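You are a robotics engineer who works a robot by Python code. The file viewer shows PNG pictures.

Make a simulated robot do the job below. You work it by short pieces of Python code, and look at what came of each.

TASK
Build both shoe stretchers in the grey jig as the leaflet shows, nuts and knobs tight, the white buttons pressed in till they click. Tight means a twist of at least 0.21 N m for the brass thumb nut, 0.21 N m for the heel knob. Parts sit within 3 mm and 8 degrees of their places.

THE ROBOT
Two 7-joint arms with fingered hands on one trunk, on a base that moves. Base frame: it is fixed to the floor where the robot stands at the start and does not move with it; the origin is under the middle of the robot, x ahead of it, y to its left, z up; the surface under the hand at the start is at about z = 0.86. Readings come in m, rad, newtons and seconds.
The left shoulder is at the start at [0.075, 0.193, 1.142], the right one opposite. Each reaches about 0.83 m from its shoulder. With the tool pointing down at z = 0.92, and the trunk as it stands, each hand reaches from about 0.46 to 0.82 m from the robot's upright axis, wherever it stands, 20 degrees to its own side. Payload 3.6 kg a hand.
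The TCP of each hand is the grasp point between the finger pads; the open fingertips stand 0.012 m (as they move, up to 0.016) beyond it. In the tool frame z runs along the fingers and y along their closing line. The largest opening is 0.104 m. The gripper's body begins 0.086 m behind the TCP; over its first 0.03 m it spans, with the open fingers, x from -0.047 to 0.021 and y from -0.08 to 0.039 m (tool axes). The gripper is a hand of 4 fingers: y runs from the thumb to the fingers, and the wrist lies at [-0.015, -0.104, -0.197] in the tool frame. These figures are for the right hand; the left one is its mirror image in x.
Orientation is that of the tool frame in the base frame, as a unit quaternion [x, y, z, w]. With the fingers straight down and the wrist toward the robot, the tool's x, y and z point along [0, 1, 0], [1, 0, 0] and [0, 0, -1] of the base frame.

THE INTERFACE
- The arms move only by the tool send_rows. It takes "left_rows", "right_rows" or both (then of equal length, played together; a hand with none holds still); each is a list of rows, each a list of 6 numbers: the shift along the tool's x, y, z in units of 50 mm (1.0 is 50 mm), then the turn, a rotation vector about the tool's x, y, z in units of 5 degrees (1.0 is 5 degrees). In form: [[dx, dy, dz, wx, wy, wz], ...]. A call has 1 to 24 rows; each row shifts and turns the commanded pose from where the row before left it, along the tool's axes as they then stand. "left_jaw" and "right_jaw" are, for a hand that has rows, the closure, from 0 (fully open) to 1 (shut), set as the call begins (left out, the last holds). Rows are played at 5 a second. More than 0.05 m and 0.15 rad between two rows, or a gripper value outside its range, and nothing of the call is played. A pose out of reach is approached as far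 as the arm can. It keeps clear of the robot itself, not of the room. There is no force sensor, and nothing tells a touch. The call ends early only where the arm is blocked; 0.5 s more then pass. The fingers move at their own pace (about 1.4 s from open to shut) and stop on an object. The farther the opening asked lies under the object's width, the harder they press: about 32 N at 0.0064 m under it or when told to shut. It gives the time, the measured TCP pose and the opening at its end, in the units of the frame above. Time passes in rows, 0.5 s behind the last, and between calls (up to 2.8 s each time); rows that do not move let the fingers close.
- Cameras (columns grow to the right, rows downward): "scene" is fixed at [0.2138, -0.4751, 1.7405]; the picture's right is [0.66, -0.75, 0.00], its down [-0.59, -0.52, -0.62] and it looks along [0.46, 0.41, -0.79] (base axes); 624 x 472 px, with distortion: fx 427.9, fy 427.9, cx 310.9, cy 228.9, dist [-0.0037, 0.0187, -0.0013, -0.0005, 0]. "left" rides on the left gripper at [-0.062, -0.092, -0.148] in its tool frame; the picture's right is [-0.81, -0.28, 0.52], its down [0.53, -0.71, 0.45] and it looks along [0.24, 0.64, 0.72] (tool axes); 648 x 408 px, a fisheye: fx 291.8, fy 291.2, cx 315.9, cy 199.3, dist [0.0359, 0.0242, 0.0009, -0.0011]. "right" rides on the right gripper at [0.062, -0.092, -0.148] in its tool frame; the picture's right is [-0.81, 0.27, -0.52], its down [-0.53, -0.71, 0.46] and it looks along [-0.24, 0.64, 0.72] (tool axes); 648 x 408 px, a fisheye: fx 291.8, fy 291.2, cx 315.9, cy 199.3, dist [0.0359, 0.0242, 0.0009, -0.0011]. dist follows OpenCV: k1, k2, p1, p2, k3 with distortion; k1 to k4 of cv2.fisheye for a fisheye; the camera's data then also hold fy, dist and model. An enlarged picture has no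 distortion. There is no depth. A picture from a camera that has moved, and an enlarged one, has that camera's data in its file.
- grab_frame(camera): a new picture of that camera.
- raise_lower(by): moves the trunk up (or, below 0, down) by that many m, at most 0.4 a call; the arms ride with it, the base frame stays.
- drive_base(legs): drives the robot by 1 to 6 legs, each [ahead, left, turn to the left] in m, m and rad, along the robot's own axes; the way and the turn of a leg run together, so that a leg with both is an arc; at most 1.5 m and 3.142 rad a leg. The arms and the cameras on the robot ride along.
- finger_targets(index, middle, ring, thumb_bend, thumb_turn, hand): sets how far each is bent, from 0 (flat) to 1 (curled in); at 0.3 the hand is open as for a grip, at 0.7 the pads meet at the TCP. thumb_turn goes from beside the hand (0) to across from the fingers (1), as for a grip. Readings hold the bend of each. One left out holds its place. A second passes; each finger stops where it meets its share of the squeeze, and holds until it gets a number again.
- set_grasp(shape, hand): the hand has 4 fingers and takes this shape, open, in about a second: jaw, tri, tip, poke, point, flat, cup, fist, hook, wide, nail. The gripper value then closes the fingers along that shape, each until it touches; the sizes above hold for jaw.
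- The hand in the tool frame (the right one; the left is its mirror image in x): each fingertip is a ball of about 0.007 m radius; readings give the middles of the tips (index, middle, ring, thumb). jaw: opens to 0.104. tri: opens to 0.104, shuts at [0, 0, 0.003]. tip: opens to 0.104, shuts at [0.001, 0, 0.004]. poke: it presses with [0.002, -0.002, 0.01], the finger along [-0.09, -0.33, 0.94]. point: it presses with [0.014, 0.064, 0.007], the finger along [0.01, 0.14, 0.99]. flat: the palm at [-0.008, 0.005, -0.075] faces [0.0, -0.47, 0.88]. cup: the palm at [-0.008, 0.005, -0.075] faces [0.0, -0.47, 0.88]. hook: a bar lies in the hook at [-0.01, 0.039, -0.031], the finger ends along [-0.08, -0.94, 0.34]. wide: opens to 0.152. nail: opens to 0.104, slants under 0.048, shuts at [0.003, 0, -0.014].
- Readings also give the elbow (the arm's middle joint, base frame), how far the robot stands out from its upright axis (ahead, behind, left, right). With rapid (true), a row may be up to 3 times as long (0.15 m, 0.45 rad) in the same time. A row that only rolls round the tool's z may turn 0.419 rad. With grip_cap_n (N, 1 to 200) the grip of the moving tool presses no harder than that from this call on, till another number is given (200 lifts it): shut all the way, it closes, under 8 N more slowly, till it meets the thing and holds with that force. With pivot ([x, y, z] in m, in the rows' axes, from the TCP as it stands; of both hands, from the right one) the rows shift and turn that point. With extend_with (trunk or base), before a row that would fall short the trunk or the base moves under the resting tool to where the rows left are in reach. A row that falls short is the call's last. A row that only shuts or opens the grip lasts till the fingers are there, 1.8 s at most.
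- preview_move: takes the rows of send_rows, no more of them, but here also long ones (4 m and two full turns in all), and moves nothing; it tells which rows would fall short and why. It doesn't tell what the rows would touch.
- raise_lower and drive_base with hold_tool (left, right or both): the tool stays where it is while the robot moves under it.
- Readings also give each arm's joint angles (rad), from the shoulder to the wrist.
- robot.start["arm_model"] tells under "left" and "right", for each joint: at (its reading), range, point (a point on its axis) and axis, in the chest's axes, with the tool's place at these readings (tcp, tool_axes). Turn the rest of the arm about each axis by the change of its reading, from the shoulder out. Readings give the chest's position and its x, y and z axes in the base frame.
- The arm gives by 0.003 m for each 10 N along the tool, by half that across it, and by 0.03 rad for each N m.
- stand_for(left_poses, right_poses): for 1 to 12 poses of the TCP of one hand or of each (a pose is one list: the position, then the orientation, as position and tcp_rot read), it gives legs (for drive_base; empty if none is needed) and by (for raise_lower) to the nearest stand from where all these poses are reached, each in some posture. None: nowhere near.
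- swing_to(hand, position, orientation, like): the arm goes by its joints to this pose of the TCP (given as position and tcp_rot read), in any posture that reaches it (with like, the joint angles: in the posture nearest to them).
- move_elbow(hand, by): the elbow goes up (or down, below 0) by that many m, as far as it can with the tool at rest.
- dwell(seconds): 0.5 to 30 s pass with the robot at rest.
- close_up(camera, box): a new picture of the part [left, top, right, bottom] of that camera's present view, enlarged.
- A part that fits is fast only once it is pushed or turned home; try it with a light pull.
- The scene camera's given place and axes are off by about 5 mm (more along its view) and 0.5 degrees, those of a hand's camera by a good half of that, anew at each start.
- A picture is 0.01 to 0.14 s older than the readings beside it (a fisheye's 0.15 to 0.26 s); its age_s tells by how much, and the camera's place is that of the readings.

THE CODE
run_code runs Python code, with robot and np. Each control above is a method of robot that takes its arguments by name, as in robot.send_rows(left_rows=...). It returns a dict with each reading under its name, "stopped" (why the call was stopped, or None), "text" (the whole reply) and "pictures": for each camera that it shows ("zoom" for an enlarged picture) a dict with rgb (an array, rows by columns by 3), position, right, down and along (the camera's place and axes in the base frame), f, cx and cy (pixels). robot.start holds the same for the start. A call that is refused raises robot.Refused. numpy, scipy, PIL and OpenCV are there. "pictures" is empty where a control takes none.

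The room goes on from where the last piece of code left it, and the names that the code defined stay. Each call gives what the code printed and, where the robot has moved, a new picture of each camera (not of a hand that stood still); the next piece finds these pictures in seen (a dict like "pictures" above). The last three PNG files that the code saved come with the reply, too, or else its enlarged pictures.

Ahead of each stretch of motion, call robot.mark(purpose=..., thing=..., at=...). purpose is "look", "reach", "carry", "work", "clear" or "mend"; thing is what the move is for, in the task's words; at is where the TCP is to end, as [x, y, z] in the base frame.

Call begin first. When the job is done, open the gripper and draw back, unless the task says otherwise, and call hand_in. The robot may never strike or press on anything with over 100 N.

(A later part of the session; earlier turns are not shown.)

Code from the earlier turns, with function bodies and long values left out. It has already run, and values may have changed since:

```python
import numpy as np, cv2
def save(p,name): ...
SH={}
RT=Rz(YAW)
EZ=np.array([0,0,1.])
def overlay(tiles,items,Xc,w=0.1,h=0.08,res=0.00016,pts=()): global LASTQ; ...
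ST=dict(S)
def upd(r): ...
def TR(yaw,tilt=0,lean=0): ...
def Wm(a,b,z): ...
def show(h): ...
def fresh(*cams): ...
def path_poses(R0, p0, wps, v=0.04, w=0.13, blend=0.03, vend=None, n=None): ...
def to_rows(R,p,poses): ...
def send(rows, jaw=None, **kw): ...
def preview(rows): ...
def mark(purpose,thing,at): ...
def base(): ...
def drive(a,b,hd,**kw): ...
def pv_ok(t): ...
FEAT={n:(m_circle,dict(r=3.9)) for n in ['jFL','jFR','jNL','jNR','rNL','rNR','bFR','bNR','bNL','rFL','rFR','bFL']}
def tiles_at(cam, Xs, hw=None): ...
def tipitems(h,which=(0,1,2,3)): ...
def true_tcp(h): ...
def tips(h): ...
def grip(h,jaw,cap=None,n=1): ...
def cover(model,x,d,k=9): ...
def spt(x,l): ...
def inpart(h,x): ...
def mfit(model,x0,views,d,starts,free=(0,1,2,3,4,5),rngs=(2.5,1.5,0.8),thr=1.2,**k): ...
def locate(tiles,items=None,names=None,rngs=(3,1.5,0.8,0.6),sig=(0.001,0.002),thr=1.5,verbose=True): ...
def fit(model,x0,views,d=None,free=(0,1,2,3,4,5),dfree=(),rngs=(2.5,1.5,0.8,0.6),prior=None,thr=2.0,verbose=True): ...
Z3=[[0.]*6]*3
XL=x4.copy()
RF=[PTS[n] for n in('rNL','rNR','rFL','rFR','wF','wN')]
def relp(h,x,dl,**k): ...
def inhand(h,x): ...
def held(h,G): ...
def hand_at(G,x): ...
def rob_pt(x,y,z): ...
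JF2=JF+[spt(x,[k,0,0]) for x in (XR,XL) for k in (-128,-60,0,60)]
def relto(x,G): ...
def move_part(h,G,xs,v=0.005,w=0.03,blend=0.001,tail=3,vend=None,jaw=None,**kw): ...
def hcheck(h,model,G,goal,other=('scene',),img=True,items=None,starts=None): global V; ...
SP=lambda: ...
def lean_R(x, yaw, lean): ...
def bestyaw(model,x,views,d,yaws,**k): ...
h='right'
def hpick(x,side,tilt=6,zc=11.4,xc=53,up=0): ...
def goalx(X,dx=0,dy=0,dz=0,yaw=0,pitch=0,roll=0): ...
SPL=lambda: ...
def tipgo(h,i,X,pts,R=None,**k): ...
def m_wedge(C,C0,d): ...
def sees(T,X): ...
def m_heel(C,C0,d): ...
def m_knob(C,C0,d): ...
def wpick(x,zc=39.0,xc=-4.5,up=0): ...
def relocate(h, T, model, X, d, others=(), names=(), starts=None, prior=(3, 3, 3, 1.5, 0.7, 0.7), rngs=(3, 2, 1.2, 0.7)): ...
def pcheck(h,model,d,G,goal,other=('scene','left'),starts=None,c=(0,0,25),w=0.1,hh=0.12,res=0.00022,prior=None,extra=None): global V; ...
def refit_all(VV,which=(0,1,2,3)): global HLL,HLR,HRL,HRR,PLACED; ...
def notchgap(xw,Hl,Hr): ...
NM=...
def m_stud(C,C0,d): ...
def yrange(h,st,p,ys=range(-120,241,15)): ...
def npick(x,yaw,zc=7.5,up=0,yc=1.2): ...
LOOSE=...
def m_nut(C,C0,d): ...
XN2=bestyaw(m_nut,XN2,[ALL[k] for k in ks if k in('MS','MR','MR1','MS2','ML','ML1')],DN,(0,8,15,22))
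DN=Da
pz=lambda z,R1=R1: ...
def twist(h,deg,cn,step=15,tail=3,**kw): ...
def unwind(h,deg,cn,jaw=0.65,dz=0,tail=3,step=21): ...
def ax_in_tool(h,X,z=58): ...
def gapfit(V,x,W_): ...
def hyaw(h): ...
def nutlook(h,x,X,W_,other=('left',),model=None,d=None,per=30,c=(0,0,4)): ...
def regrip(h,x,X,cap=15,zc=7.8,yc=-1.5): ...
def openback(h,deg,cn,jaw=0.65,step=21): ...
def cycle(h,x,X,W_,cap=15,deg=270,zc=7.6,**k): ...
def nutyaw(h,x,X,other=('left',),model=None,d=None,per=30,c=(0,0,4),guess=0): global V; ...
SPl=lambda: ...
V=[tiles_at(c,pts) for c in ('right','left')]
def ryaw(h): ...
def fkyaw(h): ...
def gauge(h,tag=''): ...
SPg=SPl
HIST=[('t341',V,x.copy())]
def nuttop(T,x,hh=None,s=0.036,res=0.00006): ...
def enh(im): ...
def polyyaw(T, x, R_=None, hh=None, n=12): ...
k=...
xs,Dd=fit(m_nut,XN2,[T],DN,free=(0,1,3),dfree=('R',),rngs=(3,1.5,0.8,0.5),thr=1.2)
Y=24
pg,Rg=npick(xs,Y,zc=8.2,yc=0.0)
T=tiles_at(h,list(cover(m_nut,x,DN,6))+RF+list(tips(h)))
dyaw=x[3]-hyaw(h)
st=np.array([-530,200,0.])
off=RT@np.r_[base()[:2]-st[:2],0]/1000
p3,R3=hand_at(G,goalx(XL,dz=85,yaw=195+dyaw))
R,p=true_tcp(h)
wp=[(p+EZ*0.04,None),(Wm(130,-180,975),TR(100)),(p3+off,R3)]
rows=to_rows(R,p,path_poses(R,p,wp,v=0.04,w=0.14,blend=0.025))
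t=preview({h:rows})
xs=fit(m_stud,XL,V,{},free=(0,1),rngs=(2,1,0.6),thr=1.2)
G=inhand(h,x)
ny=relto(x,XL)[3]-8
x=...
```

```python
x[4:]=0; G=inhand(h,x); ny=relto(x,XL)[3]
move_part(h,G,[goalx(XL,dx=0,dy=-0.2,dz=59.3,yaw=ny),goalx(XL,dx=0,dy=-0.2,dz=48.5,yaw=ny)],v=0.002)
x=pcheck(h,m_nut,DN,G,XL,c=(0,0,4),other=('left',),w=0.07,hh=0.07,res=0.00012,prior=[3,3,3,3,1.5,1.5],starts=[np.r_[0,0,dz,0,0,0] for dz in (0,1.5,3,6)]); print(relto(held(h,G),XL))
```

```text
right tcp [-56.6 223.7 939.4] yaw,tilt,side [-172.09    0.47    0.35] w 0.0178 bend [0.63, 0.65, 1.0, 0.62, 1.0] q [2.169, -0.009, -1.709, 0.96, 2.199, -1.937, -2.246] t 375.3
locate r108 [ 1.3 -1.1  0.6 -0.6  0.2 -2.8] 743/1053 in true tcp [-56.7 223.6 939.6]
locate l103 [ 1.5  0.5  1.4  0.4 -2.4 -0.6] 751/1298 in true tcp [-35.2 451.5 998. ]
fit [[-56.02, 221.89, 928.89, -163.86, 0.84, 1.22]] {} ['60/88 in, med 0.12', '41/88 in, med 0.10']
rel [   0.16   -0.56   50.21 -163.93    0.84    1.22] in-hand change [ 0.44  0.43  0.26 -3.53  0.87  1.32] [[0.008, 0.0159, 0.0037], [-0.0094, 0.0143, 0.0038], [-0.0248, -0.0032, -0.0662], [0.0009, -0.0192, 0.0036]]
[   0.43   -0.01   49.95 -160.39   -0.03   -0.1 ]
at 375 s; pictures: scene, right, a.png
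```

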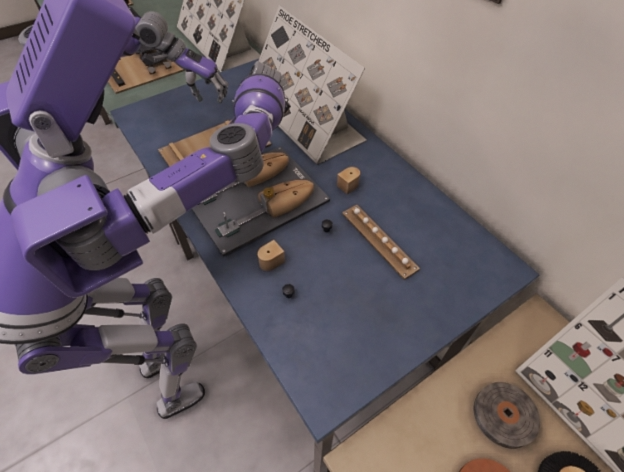

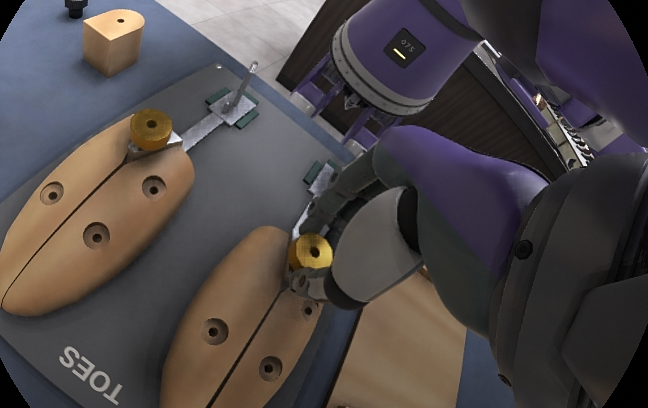

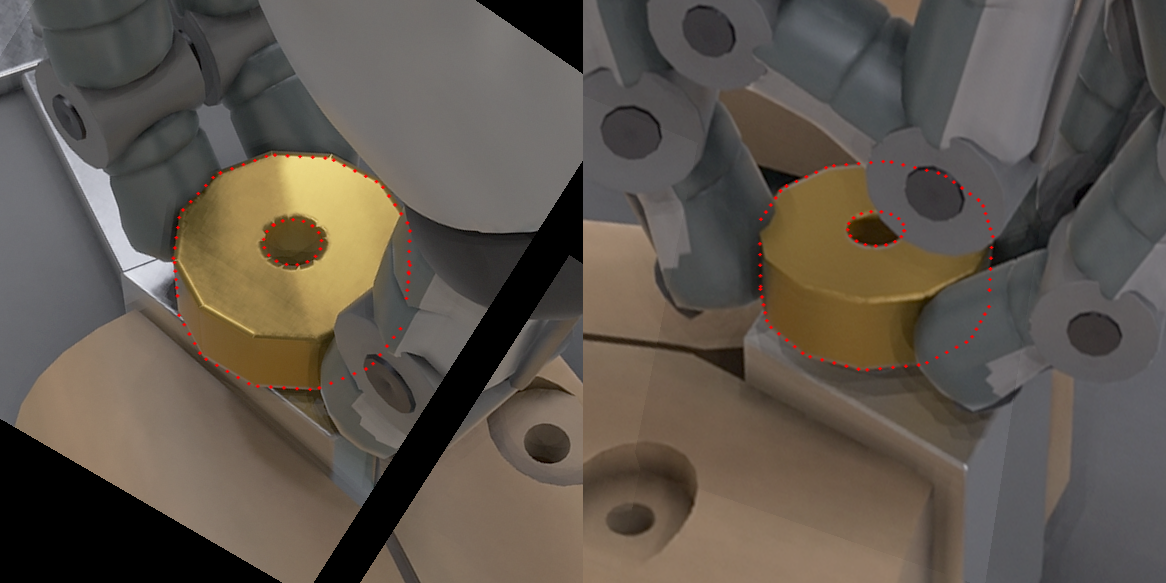

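```python
cn=np.array([0,-0.0015,0]); R,p=true_tcp(h); print(R.T@(spt(x,[0,0,8])-p)*1000)
t=robot.preview_move(right_rows=[[0,0,0,0,0,3.]]*18)['text']; print(t); assert pv_ok(t)
mark('work','brass thumb nut',p)
assert twist(h,270,cn,tail=0,step=18)
x=x+[0,0,-0.6,0,0,0]
assert openback(h,270,cn)
x=nutlook(h,x,XL,None); print(polyyaw(V[0],x))
def cycle(h,x,X,W_,cap=15,deg=270,zc=7.6,**k):
    regrip(h,x,X,zc=zc,cap=cap)
    assert twist(h,deg,cn,tail=0,step=18); print(ST[h+'_fingertips'])
    x=x+[0,0,-deg/360,0,0,0]
    assert openback(h,deg,cn)
    y=nutlook(h,x,X,W_,**k); HIST.append((ST['time'],V[:1],y.copy())); print('poly',polyyaw(V[0],y)); return y
for i in range(2):
    z0=x[2]; x=cycle(h,x,XL,None)
    if z0-x[2]<0.4: break
```

```text
[ 1.6051 -0.367   2.7449]
every row is in reach
right fingertips at the last pose, as now bent (base frame): [[0.747, 0.213, 0.934], [0.73, 0.217, 0.934], [0.717, 0.237, 1.004], [0.744, 0.248, 0.935]]
right tcp [-54.8 220.9 939.5] yaw,tilt,side [-82.02   0.12  -0.11] w 0.0165 bend [0.64, 0.65, 1.0, 0.62, 1.0] q [2.288, -0.04, -1.785, 1.45, 1.613, -2.002, 2.859] t 379.3
right tcp [-55.1 223.3 937.5] yaw,tilt,side [-172.25    0.39    0.27] w 0.0348 bend [0.56, 0.56, 0.95, 0.57, 1.0] q [2.147, -0.003, -1.665, 0.96, 2.161, -1.955, -2.232] t 384.4
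locate r110 [-1.3 -2.   0.  -0.7  3.5 -4. ] 632/1059 in true tcp [-56.9 222.8 938.6]
locate l104 [ 2.9 -0.3  1.4  0.  -4.7  0.1] 692/1261 in true tcp [-35.8 450.5 997.9]
fit [[-55.62, 221.98, 927.9, -160.38, 1.38, 0.37]] {} ['68/88 in, med 0.13', '54/88 in, med 0.10']
rel [   0.55   -0.47   49.22 -160.45    1.38    0.37] in-hand change [-1.76 -1.19 -0.94  3.42  0.57 -0.6 ] [[0.0078, 0.0248, 0.0049], [-0.0079, 0.0241, 0.0043], [-0.0251, -0.0066, -0.0561], [-0.0004, -0.0273, 0.0031]]
(np.float32(19.3), np.float32(0.57))
corr [ 1.   0.5 -0.5]
right tcp [-57.6 221.9 939.6] yaw,tilt,side [-172.41    0.39    0.27] w 0.0155 bend [0.64, 0.65, 0.99, 0.62, 1.0] q [2.147, 0.002, -1.665, 0.969, 2.161, -1.951, -2.227] t 386.1
[[0.0103, 0.0132, 0.0052], [-0.0087, 0.0141, 0.0047], [-0.0256, -0.0067, -0.0619], [-0.0011, -0.0203, 0.0033]]
right tcp [-55.1 220.5 939.3] yaw,tilt,side [-82.02   0.59  -0.2 ] w 0.0147 bend [0.64, 0.66, 1.0, 0.62, 1.0] q [2.29, -0.042, -1.801, 1.449, 1.618, -1.991, 2.855] t 389.8
[[0.0087, 0.013, 0.0047], [-0.0106, 0.0132, 0.0042], [-0.0257, -0.004, -0.0655], [-0.0009, -0.0205, 0.003]]
right tcp [-57.9 222.3 937.4] yaw,tilt,side [-172.25    0.16    0.01] w 0.0365 bend [0.56, 0.56, 0.95, 0.55, 1.0] q [2.14, 0.007, -1.667, 0.976, 2.159, -1.944, -2.229] t 394.7
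locate r113 [ 0.1 -1.   0.2  0.   2.7 -6.5] 642/1011 in true tcp [-57.8 221.3 939. ]
locate l105 [ 3.   0.7  1.3  1.3 -5.  -1.7] 714/1299 in true tcp [-35.9 451.  997.3]
fit [[-55.71, 222.18, 927.15, -159.91, 1.59, 0.17]] {} ['75/88 in, med 0.10', '57/88 in, med 0.10']
rel [   0.47   -0.27   48.48 -159.97    1.59    0.17] in-hand change [-0.97  0.28 -0.75  0.28  0.13  0.13] [[0.0083, 0.0245, 0.004], [-0.0091, 0.0258, 0.0036], [-0.0247, -0.0069, -0.0553], [-0.0002, -0.0267, 0.0025]]
poly (np.float32(20.5), np.float32(0.57))
corr [-0.6 -0.5  0.6]
right tcp [-57.5 222.7 936.9] yaw,tilt,side [-172.41    0.24    0.1 ] w 0.018 bend [0.64, 0.65, 1.0, 0.61, 1.0] q [2.14, 0.003, -1.667, 0.972, 2.157, -1.944, -2.231] t 396.9
[[0.009, 0.0147, 0.0036], [-0.0088, 0.0138, 0.0045], [-0.0247, -0.0052, -0.0639], [0.0, -0.0201, 0.0031]]
right tcp [-55.9 221.2 938.3] yaw,tilt,side [-82.14   0.01  -0.23] w 0.0173 bend [0.65, 0.65, 1.0, 0.62, 1.0] q [2.283, -0.042, -1.792, 1.445, 1.614, -1.995, 2.855] t 400.7
[[0.009, 0.0147, 0.0036], [-0.0083, 0.0144, 0.0044], [-0.0247, -0.0042, -0.0655], [-0.0006, -0.0199, 0.0035]]
right tcp [-56.4 224.1 938.4] yaw,tilt,side [-172.09    0.47    0.35] w 0.036 bend [0.56, 0.56, 0.95, 0.56, 1.0] q [2.152, -0.002, -1.669, 0.965, 2.164, -1.953, -2.232] t 405.6
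locate r116 [-0.2 -0.9  0.6  0.3  3.9 -3.1] 603/1032 in true tcp [-57.2 222.  938.4]
locate l106 [ 3.2 -0.1  1.3  0.8 -5.  -0.1] 721/1292 in true tcp [-36.  450.5 997.9]
fit [[-55.71, 222.02, 926.39, -160.3, 1.71, 0.3]] {} ['65/88 in, med 0.13', '58/88 in, med 0.10']
rel [   0.46   -0.43   47.71 -160.36    1.71    0.3 ] in-hand change [-1.17  0.61 -0.35 -0.42  0.14  0.42] [[0.0086, 0.0246, 0.0041], [-0.0076, 0.0264, 0.0045], [-0.0254, -0.0075, -0.0567], [0.0002, -0.0268, 0.0036]]
poly (np.float32(20.6), np.float32(0.59))
at 406 s; pictures: scene, right, a.png
```

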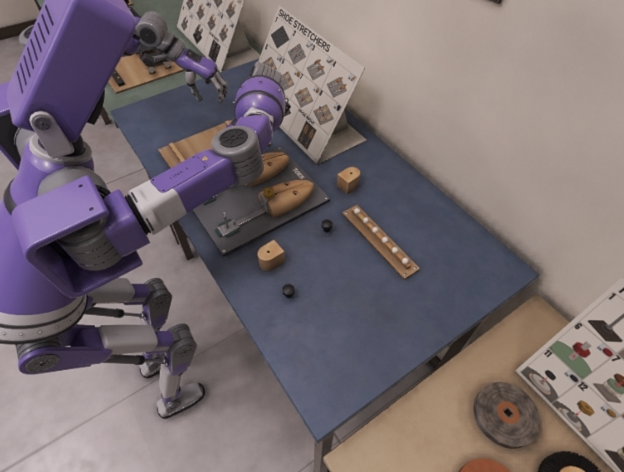

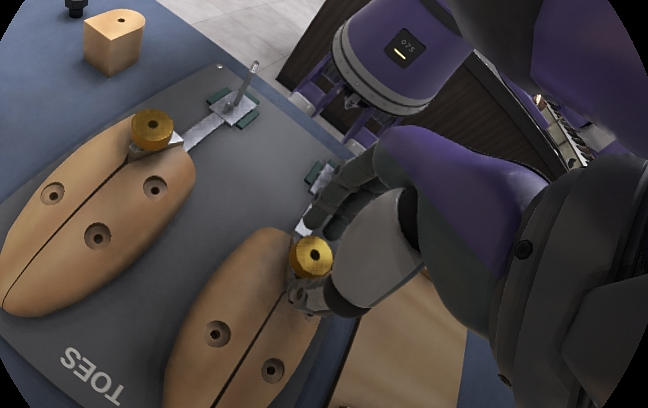

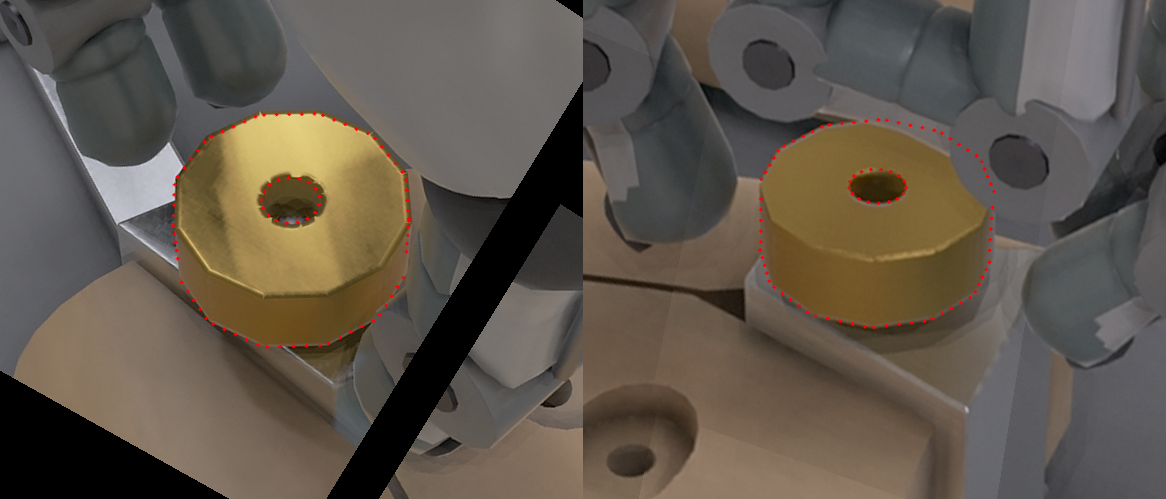

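```python
for i in range(2):
    z0=x[2]; x=cycle(h,x,XL,None,zc=7.9)
    if z0-x[2]<0.4: break
save(np.vstack([np.hstack([f(nuttop(t[1][0],t[2]))[50:550,50:550] for t in HIST[-4:]]) for f in (lambda a:a,enh)]),'b.png')
```

```text
corr [0.2 0.2 0.5]
right tcp [-56.4 224.3 938. ] yaw,tilt,side [-172.09    0.47    0.35] w 0.0189 bend [0.64, 0.64, 1.0, 0.62, 1.0] q [2.15, -0.002, -1.669, 0.965, 2.164, -1.953, -2.232] t 407.3
[[0.0091, 0.0148, 0.0043], [-0.0086, 0.0148, 0.0046], [-0.0254, -0.0062, -0.0631], [-0.0008, -0.0202, 0.003]]
right tcp [-54.9 221.2 936.5] yaw,tilt,side [-81.67   0.34   0.13] w 0.017 bend [0.64, 0.65, 1.0, 0.62, 1.0] q [2.293, -0.044, -1.801, 1.45, 1.616, -1.99, 2.857] t 411.1
[[0.0087, 0.0137, 0.0038], [-0.0089, 0.0139, 0.0029], [-0.0255, -0.0039, -0.066], [-0.0016, -0.0204, 0.0035]]
right tcp [-56.  222.2 939.5] yaw,tilt,side [-171.93    0.47    0.35] w 0.037 bend [0.56, 0.56, 0.95, 0.55, 1.0] q [2.145, -0.003, -1.672, 0.96, 2.161, -1.953, -2.239] t 416.1
locate r119 [ 0.3 -1.8  0.1  1.7  3.8 -6.3] 621/1035 in true tcp [-57.  222.1 938.3]
locate l107 [ 3.1 -0.2  1.1  0.1 -5.6 -0.3] 674/1285 in true tcp [-36.1 450.5 997.9]
fit [[-55.66, 222.01, 925.64, -159.92, 2.01, 0.21]] {} ['75/88 in, med 0.13', '60/88 in, med 0.10']
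rel [   0.51   -0.44   46.96 -159.98    2.01    0.21] in-hand change [-1.91  0.41 -1.57  0.18  0.34  0.28] [[0.0092, 0.025, 0.004], [-0.0077, 0.0252, 0.0034], [-0.0254, -0.0068, -0.0554], [0.0004, -0.0255, 0.0033]]
poly (np.float32(21.3), np.float32(0.59))
corr [0.4 0.4 1.1]
right tcp [-55.9 220.4 937.5] yaw,tilt,side [-172.09    0.38    0.43] w 0.0208 bend [0.64, 0.64, 0.99, 0.61, 1.0] q [2.142, 0.0, -1.672, 0.965, 2.157, -1.948, -2.236] t 417.7
[[0.0085, 0.0147, 0.0038], [-0.0087, 0.0155, 0.0039], [-0.0249, -0.0071, -0.061], [-0.0016, -0.02, 0.0038]]
right tcp [-53.6 221.3 936.7] yaw,tilt,side [-82.14   0.46   0.03] w 0.0173 bend [0.65, 0.65, 1.0, 0.62, 1.0] q [2.279, -0.04, -1.789, 1.45, 1.602, -2.002, 2.859] t 421.5
[[0.0085, 0.0147, 0.0038], [-0.01, 0.0134, 0.0044], [-0.0248, -0.0038, -0.0651], [-0.0021, -0.0204, 0.003]]
right tcp [-56.  221.5 937. ] yaw,tilt,side [-172.25    0.41   -0.06] w 0.0347 bend [0.56, 0.56, 0.95, 0.56, 1.0] q [2.15, 0.003, -1.674, 0.97, 2.168, -1.946, -2.234] t 426.6
locate r122 [-0.4 -1.8  0.4  0.3  1.5 -5.4] 652/1044 in true tcp [-57.3 222.1 938.4]
locate l108 [ 2.8  1.6  1.9  3.  -3.9 -2.7] 750/1316 in true tcp [-35.7 451.4 996.7]
fit [[-55.91, 221.89, 924.9, -159.96, 1.8, 0.18]] {} ['73/88 in, med 0.10', '55/88 in, med 0.14']
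rel [   0.26   -0.57   46.22 -160.03    1.8     0.18] in-hand change [-1.44 -0.37 -0.65 -0.23 -0.28  0.23] [[0.0084, 0.025, 0.004], [-0.0088, 0.0252, 0.0039], [-0.0258, -0.0074, -0.0557], [-0.0003, -0.0254, 0.0028]]
poly (np.float32(20.8), np.float32(0.58))
at 427 s; pictures: scene, a.png, b.png
```

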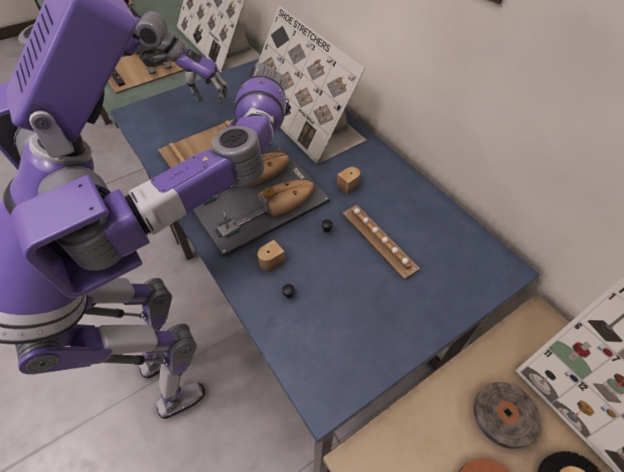

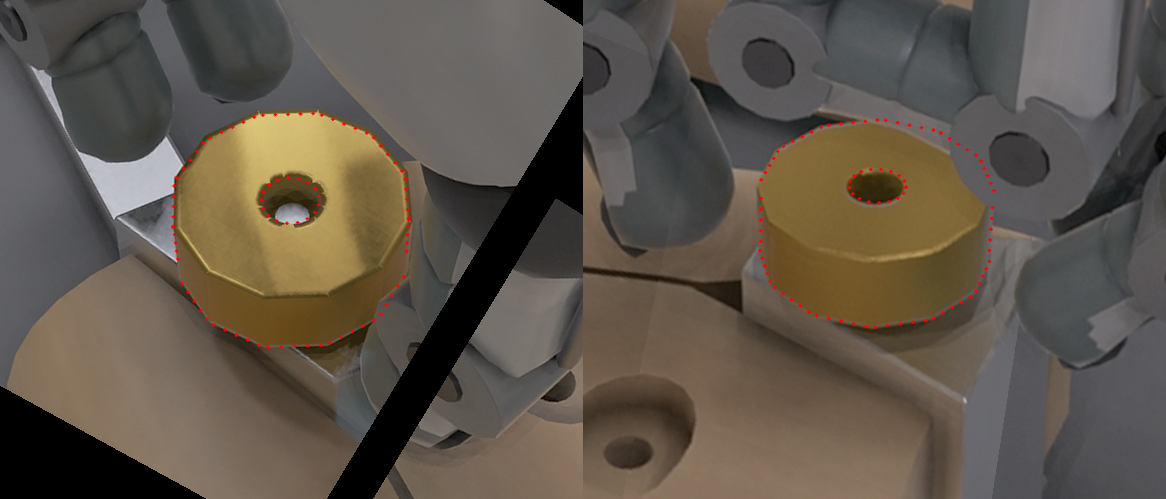

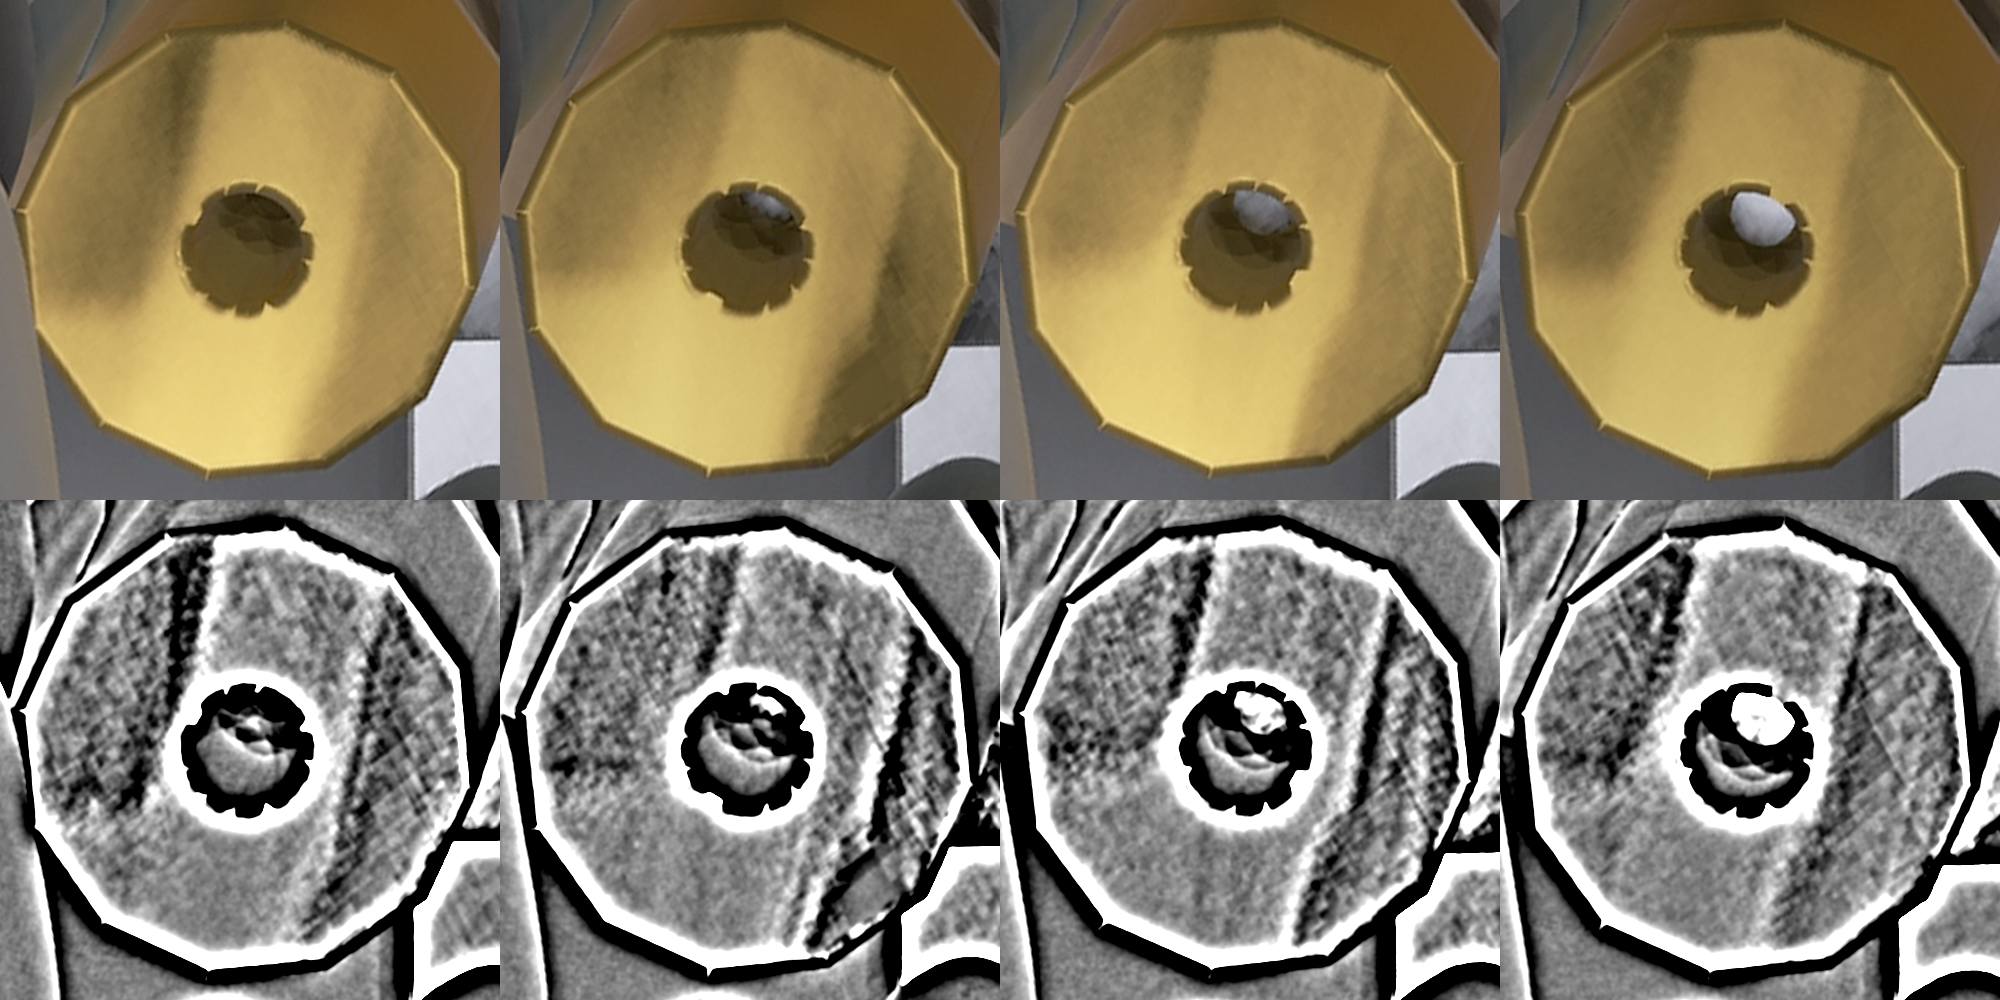

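```python
def nstep(h,deg,x,X,step=10):
    if deg: twist(h,deg,cn,step=step)
    fresh(h); T=tiles_at(h,list(cover(m_nut,x,DN,4))+list(JF2)); locate(T,SPg(),[n for n in FEAT if n[0] in 'jr'],rngs=(4,2.5,1.5,0.8,0.6),verbose=False)
    y=mfit(m_nut,x,[T],DN,[np.r_[0,0,0,dy,0,0] for dy in (0,8,15,22)],free=(0,1,3),rngs=(2,1.2,0.7,0.5),thr=1.2,prior=[3,3,3,8,1,1],verbose=False)
    a=polyyaw(T,y)[0]; HIST.append((ST['time'],[T],y.copy()))
    print('hand %.1f nut %.1f diff %.1f'%(hyaw(h),a,(a-hyaw(h))%30),np.round(relto(y,X)[:2],1),np.round(np.array(ST[h+'_fingertips'])[[0,1,3]]*1000,1).tolist()); return a,hyaw(h)
SPg=lambda: SP()+LOOSE()
regrip(h,x,XL,zc=7.9,cap=8); upd(robot.dwell(seconds=0.6))
a0,y0=nstep(h,0,x,XL)
for k in range(6):
    a1,y1=nstep(h,25,x,XL)
    lag=((a1-y1)-(a0-y0)+5)%30-5; a0,y0=a1,y1
    if lag>4: break
save(np.hstack([nuttop(t[1][0],t[2])[100:500,100:500] for t in HIST[-min(k+2,5):]]),'b.png')
```

```text
corr [0.4 0.4 2. ]
right tcp [-56.3 221.2 934.8] yaw,tilt,side [-171.76    0.31    0.18] w 0.0207 bend [0.64, 0.64, 0.99, 0.6, 1.0] q [2.147, 0.005, -1.674, 0.977, 2.161, -1.944, -2.239] t 428.2
[[0.0091, 0.0152, 0.0042], [-0.0091, 0.015, 0.004], [-0.0252, -0.007, -0.0622], [0.0003, -0.0207, 0.0032]]
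Traceback (most recent call last):
  File "code165", line 10, in <module>
    a0,y0=nstep(h,0,x,XL)
          ~~~~~^^^^^^^^^^
  File "code165", line 5, in nstep
    y=mfit(m_nut,x,[T],DN,[np.r_[0,0,0,dy,0,0] for dy in (0,8,15,22)],free=(0,1,3),rngs=(2,1.2,0.7,0.5),thr=1.2,prior=[3,3,3,8,1,1],verbose=False)
  File "code42", line 13, in mfit
    best.sort(key=lambda b:-b[0]); return fit(model,best[0][1],views,d,free=free,rngs=(0.8,0.6),thr=thr,**k)
                                                    ~~~~^^^
IndexError: list index out of range
at 429 s; pictures: scene, right, 2422_zoom.png, 2423_zoom.png, 2424_zoom.png
```

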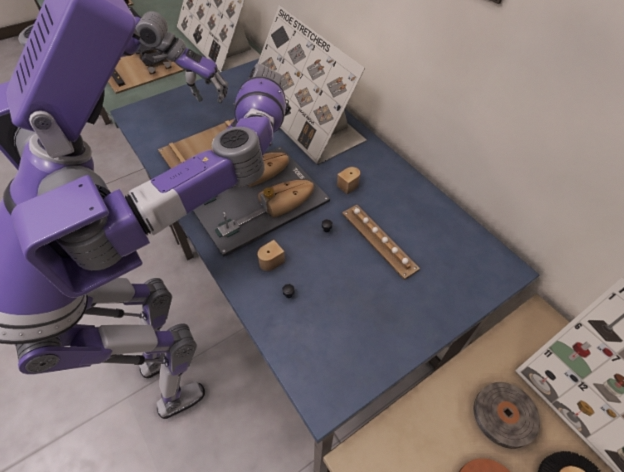

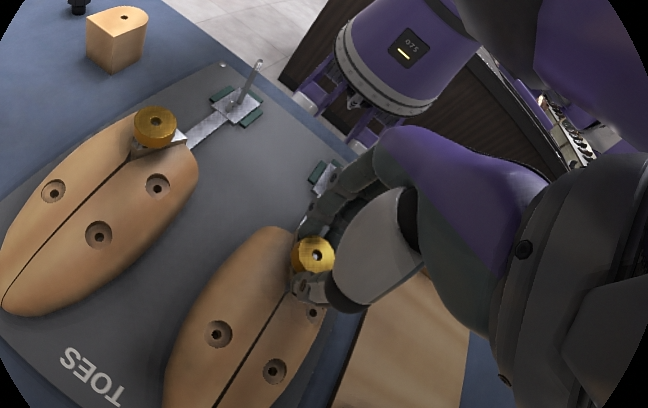

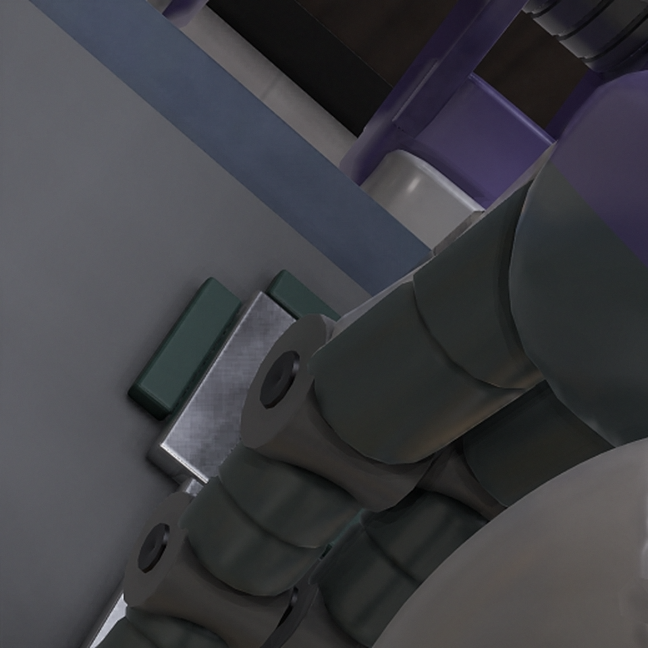

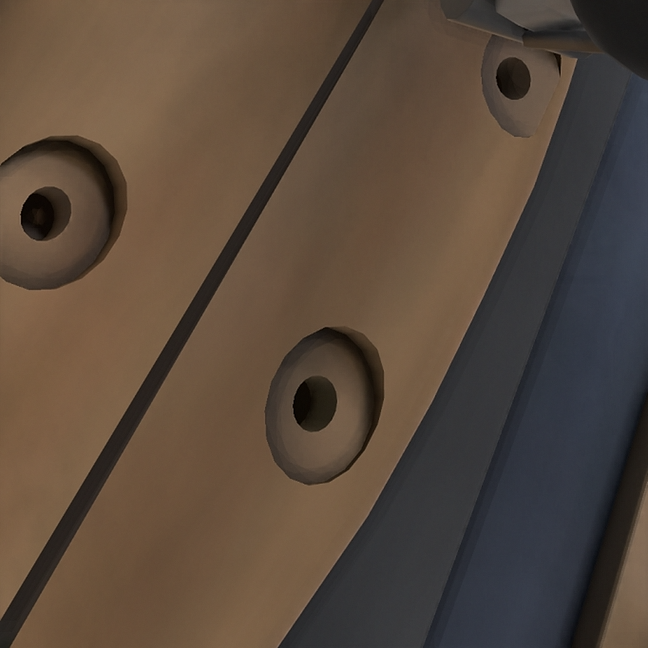

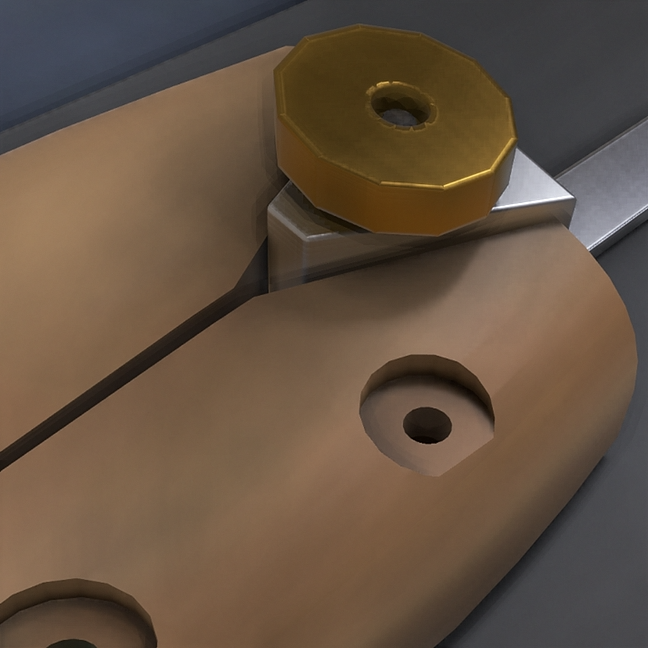

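```python
import io,contextlib
def quiet(f,*a,**k):
    with contextlib.redirect_stdout(io.StringIO()): return f(*a,**k)
def nstep(h,deg,x,X,step=10):
    if deg: quiet(twist,h,deg,cn,step=step)
    fresh(h); T=tiles_at(h,list(cover(m_nut,x,DN,4))+list(JF2)); locate(T,SPg(),[n for n in FEAT if n[0] in 'jr'],rngs=(4,2.5,1.5,0.8,0.6),verbose=False)
    y=quiet(mfit,m_nut,x,[T],DN,[np.r_[0,0,0,dy,0,0] for dy in (0,8,15,22)],free=(0,1,3),rngs=(2,1.2,0.7,0.5),thr=1.2,prior=[3,3,3,8,1,1])
    a=polyyaw(T,y)[0]; HIST.append((ST['time'],[T],y.copy()))
    print('hand %.1f nut %.1f diff %.1f'%(hyaw(h),a,(a-hyaw(h))%30),np.round(relto(y,X)[:2],1),np.round(np.array(ST[h+'_fingertips'])[[0,1,3]]*1000,1).tolist()); return a,hyaw(h)
a0,y0=nstep(h,0,x,XL)
for k in range(6):
    a1,y1=nstep(h,25,x,XL)
    lag=((a1-y1)-(a0-y0)+3)%30-3; a0,y0=a1,y1
    if lag>4: break
save(np.hstack([nuttop(t[1][0],t[2])[100:500,100:500] for t in HIST[-min(k+2,5):]]),'b.png')
```

```text
hand -171.7 nut 21.4 diff 13.1 [ 0.2 -0.4] [[9.1, 15.2, 4.2], [-9.1, 15.0, 4.0], [0.3, -20.7, 3.2]]
hand 163.0 nut 27.3 diff 14.3 [ 0.5 -0.3] [[9.5, 14.3, 4.6], [-8.3, 15.1, 3.8], [-0.9, -21.1, 2.5]]
hand 138.3 nut 1.7 diff 13.4 [ 0.8 -0.2] [[9.5, 14.3, 4.6], [-8.3, 15.1, 3.8], [-0.9, -21.1, 2.5]]
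hand 113.3 nut 7.8 diff 14.5 [0.5 0.2] [[9.5, 14.3, 4.6], [-8.3, 15.1, 3.8], [-0.9, -21.1, 2.5]]
hand 88.3 nut 13.5 diff 15.2 [ 0.5 -0.1] [[9.5, 14.3, 4.6], [-8.6, 14.9, 3.8], [0.1, -21.3, 2.6]]
hand 63.4 nut 22.4 diff 19.0 [0.1 0.1] [[9.5, 14.3, 4.6], [-7.9, 14.1, 3.7], [-1.1, -20.6, 3.5]]
hand 38.4 nut 9.3 diff 0.9 [ 0.9 -0.3] [[9.5, 14.3, 4.6], [-8.8, 14.9, 3.2], [-1.2, -20.7, 3.2]]
at 437 s; pictures: scene, right, b.png
```

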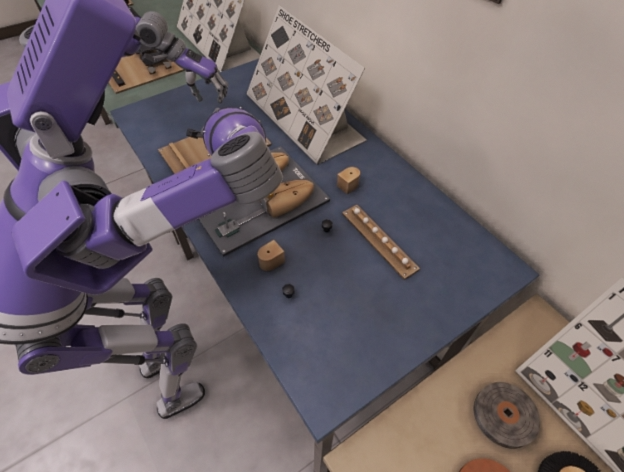

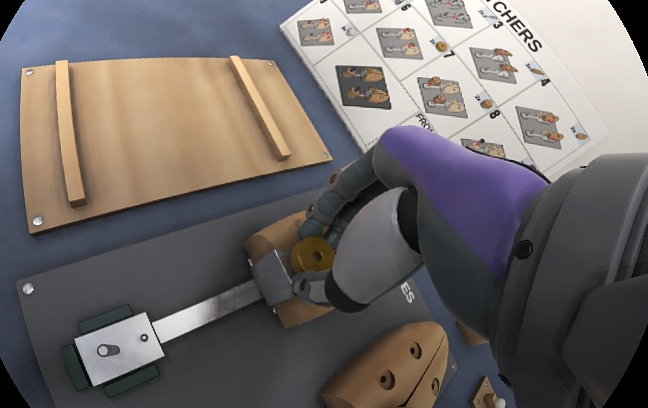

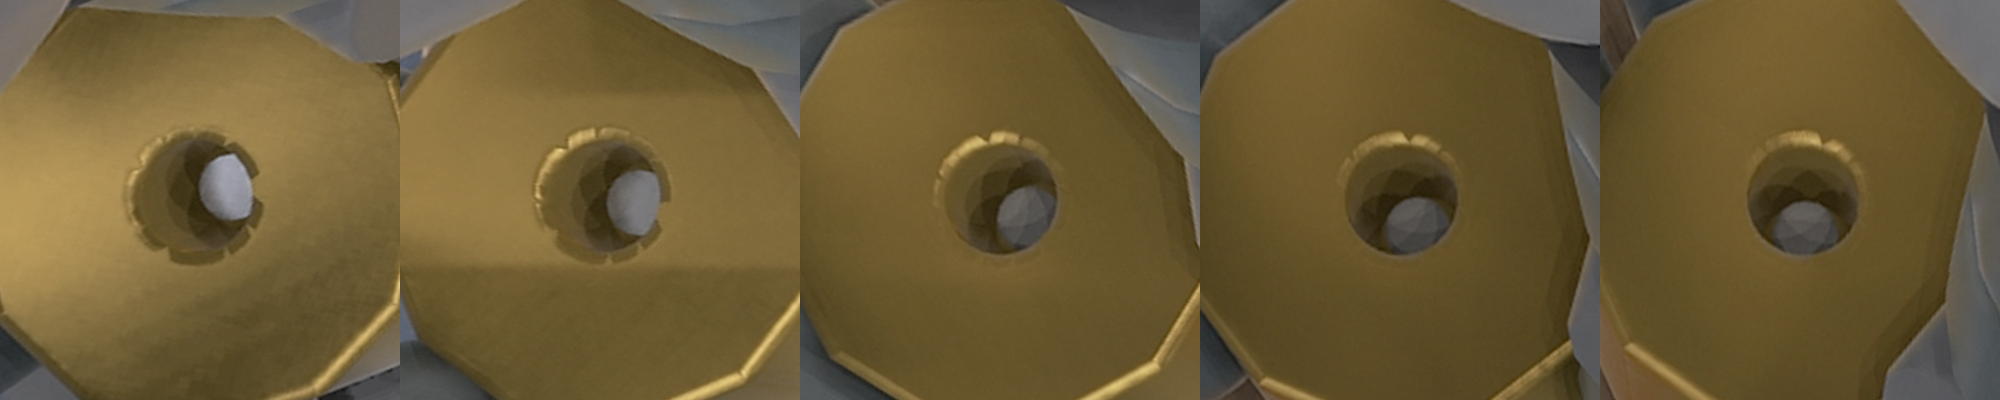

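```python
nstep(h,20,x,XL)
quiet(grip,h,1.0,cap=16,n=2); print('16 N'); nstep(h,0,x,XL)
nstep(h,20,x,XL); nstep(h,20,x,XL)
save(np.hstack([nuttop(t[1][0],t[2])[50:550,50:550] for t in HIST[-4:]]),'b.png')
```

```text
hand 18.5 nut 0.1 diff 11.6 [0.  0.1] [[9.5, 14.3, 4.6], [-10.2, 14.8, 3.1], [-1.2, -20.7, 3.2]]
16 N
hand 18.6 nut 29.5 diff 10.9 [0. 0.] [[9.7, 13.0, 2.6], [-10.2, 14.8, 3.1], [-1.3, -18.5, 2.3]]
hand -1.6 nut 16.2 diff 17.8 [0.1 0.3] [[9.7, 13.0, 2.6], [-9.4, 14.8, 3.8], [-3.9, -19.1, 1.3]]
hand -21.2 nut 10.0 diff 1.2 [0.3 0.1] [[8.4, 14.0, 3.8], [-8.9, 13.5, 3.3], [-3.9, -19.1, 1.3]]
at 441 s; pictures: scene, right, b.png
```

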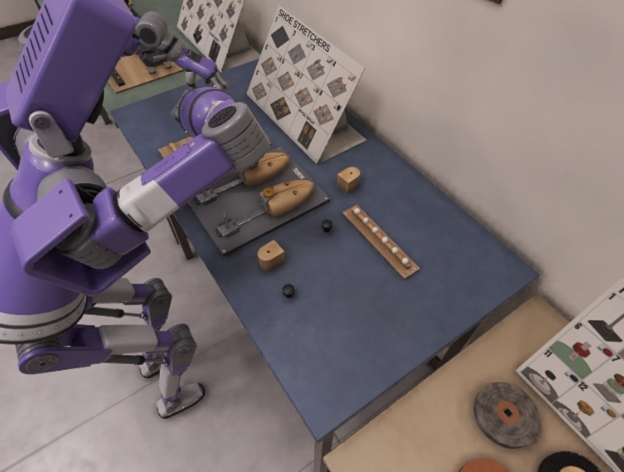

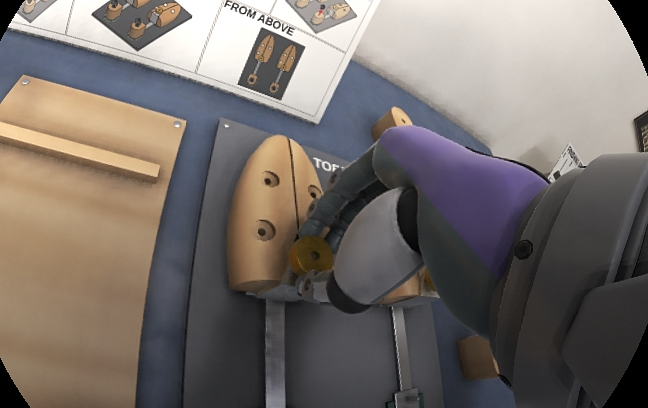

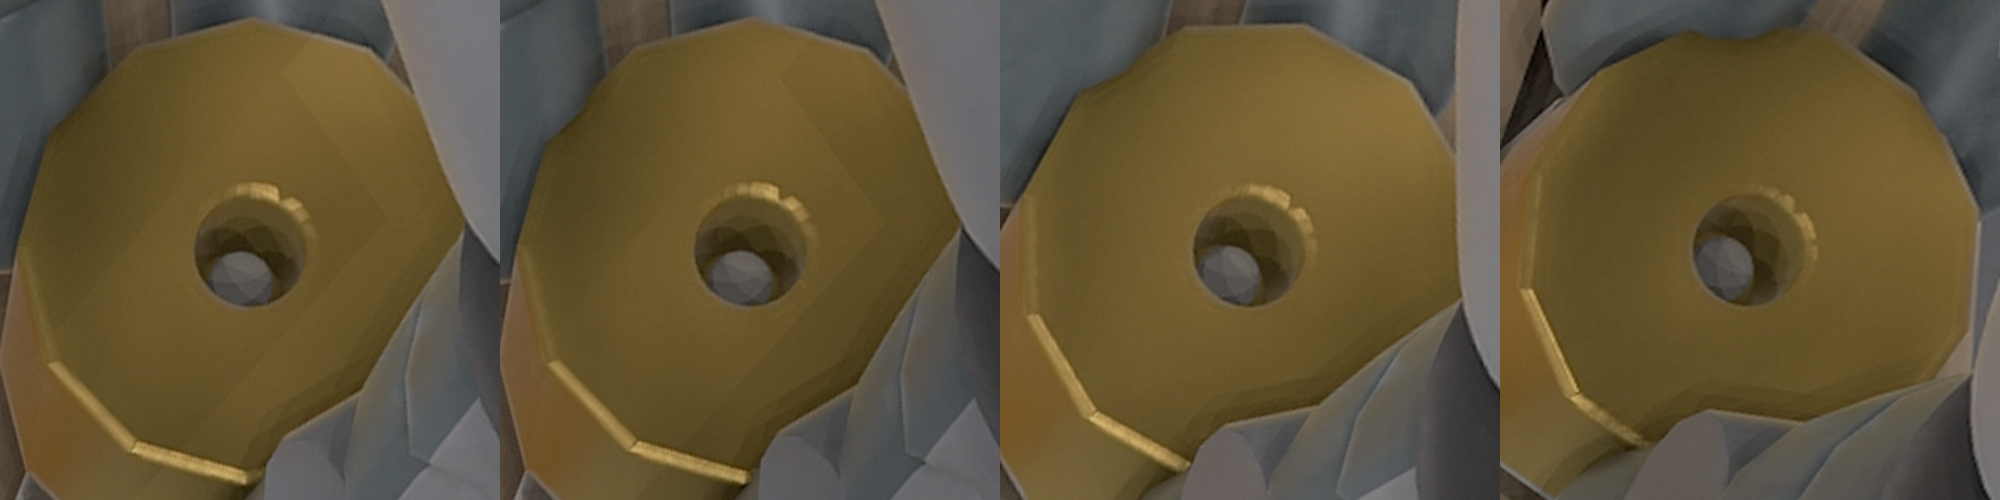

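```python
quiet(grip,h,1.0,cap=22,n=2); print('22 N'); nstep(h,0,x,XL)
for k in range(3):
    nstep(h,18,x,XL,step=18)
    if ST[h+'_fingertips'][3][0]<-0.0075: break
save(np.hstack([nuttop(t[1][0],t[2])[50:550,50:550] for t in HIST[-4:]]),'b.png')
```

```text
22 N
hand -21.2 nut 9.9 diff 1.1 [0.3 0.3] [[10.1, 13.6, 4.6], [-8.9, 13.5, 3.3], [-3.9, -19.1, 1.3]]
hand -39.3 nut 29.0 diff 8.3 [0.2 0. ] [[7.7, 13.9, 3.9], [-10.5, 12.5, 2.6], [-3.7, -19.3, 1.6]]
hand -57.0 nut 28.8 diff 25.8 [0.3 0.3] [[10.9, 14.6, 4.7], [-8.9, 6.3, 0.6], [-2.3, -17.2, 1.9]]
hand -75.7 nut 0.0 diff 15.7 [1.1 0.1] [[8.9, 12.2, 5.0], [-10.8, 1.4, 0.6], [-11.3, -9.8, 0.2]]
at 445 s; pictures: scene, right, b.png
```

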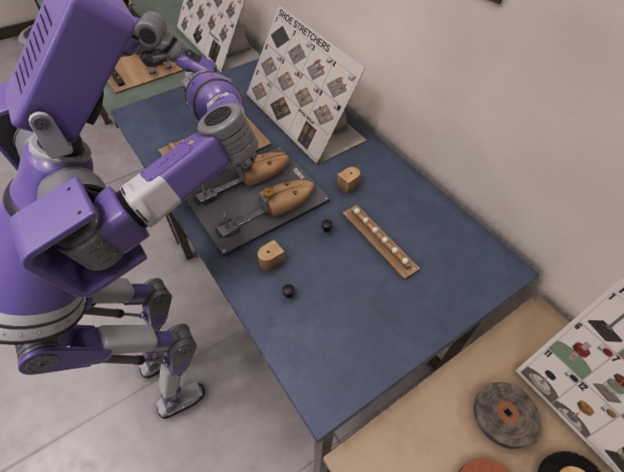

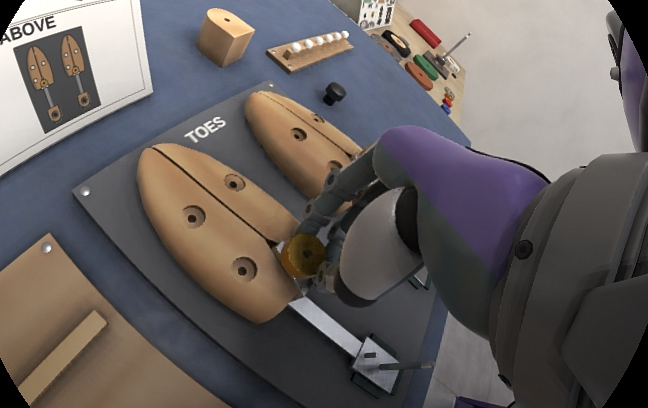

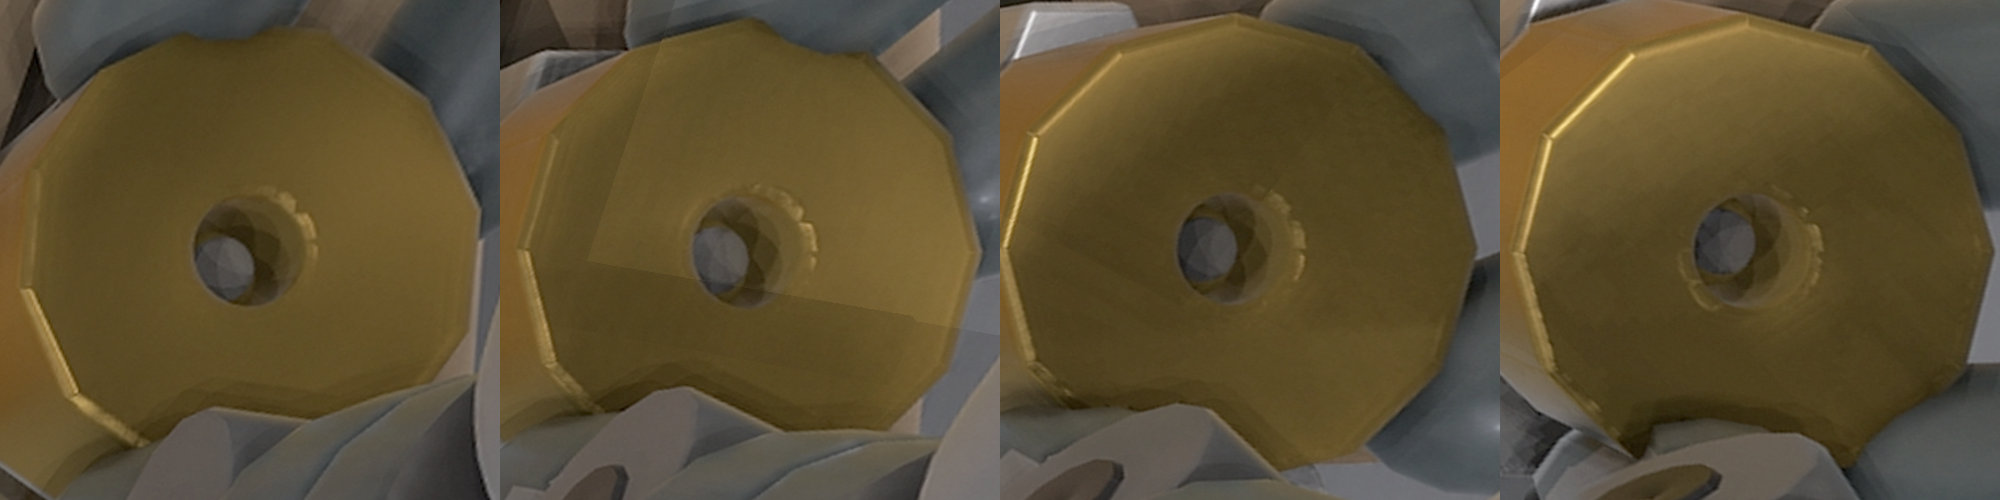

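```python
quiet(grip,h,0.62,cap=200,n=2)
def nfree(h,x,X,other=('left',)):
    y=quiet(nutyaw,h,x,X,other=other); a=polyyaw(V[0],y)[0]; HIST.append((ST['time'],V[:1],y.copy())); print('free nut',relto(y,X),a); return y,a
x,a=nfree(h,x,XL)
def pinch_pose(x,Y,zc=9.3,ox=-5.5,oy=0.3): R1=TR(Y); return spt(np.r_[x[:3],0,0,0],[0,0,zc])-R1@np.array([ox/1000,oy/1000,0.0036]),R1
Y=(a+15+11-100)%30+100; print(Y)
R,p=true_tcp(h); cn_=R.T@(spt(x,[0,0,9])-p); print(cn_*1000)
yy=hyaw(h); ys=np.linspace(yy,Y,12)[1:]
wp=[pinch_pose(x,y,ox=np.interp(i,[0,7,10],[cn_[0]*500,0,-5.5])) for i,y in enumerate(ys)]
rows=to_rows(R,p,path_poses(R,p,wp,v=0.01,w=0.145,blend=0.001))+Z3
assert pv_ok(preview({h:rows})); send({h:rows}); fresh(h); show(h)
x,a=nfree(h,x,XL); print(inpart(h,np.r_[x[:3],Y,0,0]))
```

```text
free nut [   0.22   -0.2    46.13 -172.49    1.8     0.18] 0.3
116.3
[-0.6827 -2.5343  1.9087]
right tcp [-60.2 218.7 936.5] yaw,tilt,side [116.22   0.02   0.23] w 0.0399 bend [0.55, 0.55, 0.95, 0.54, 1.0] q [2.162, 0.456, -1.66, 1.538, 2.192, -1.164, -1.086] t 452.2
free nut [   0.3    -0.29   46.8  -149.9     1.8     0.18] 0.0
[[ 27.2  13.9   7.3]
 [ 28.1  -3.6   7.5]
 [ -7.4 -19.9  66.1]
 [-27.4   5.9   8.8]]
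at 452 s; pictures: scene, right, a.png
```

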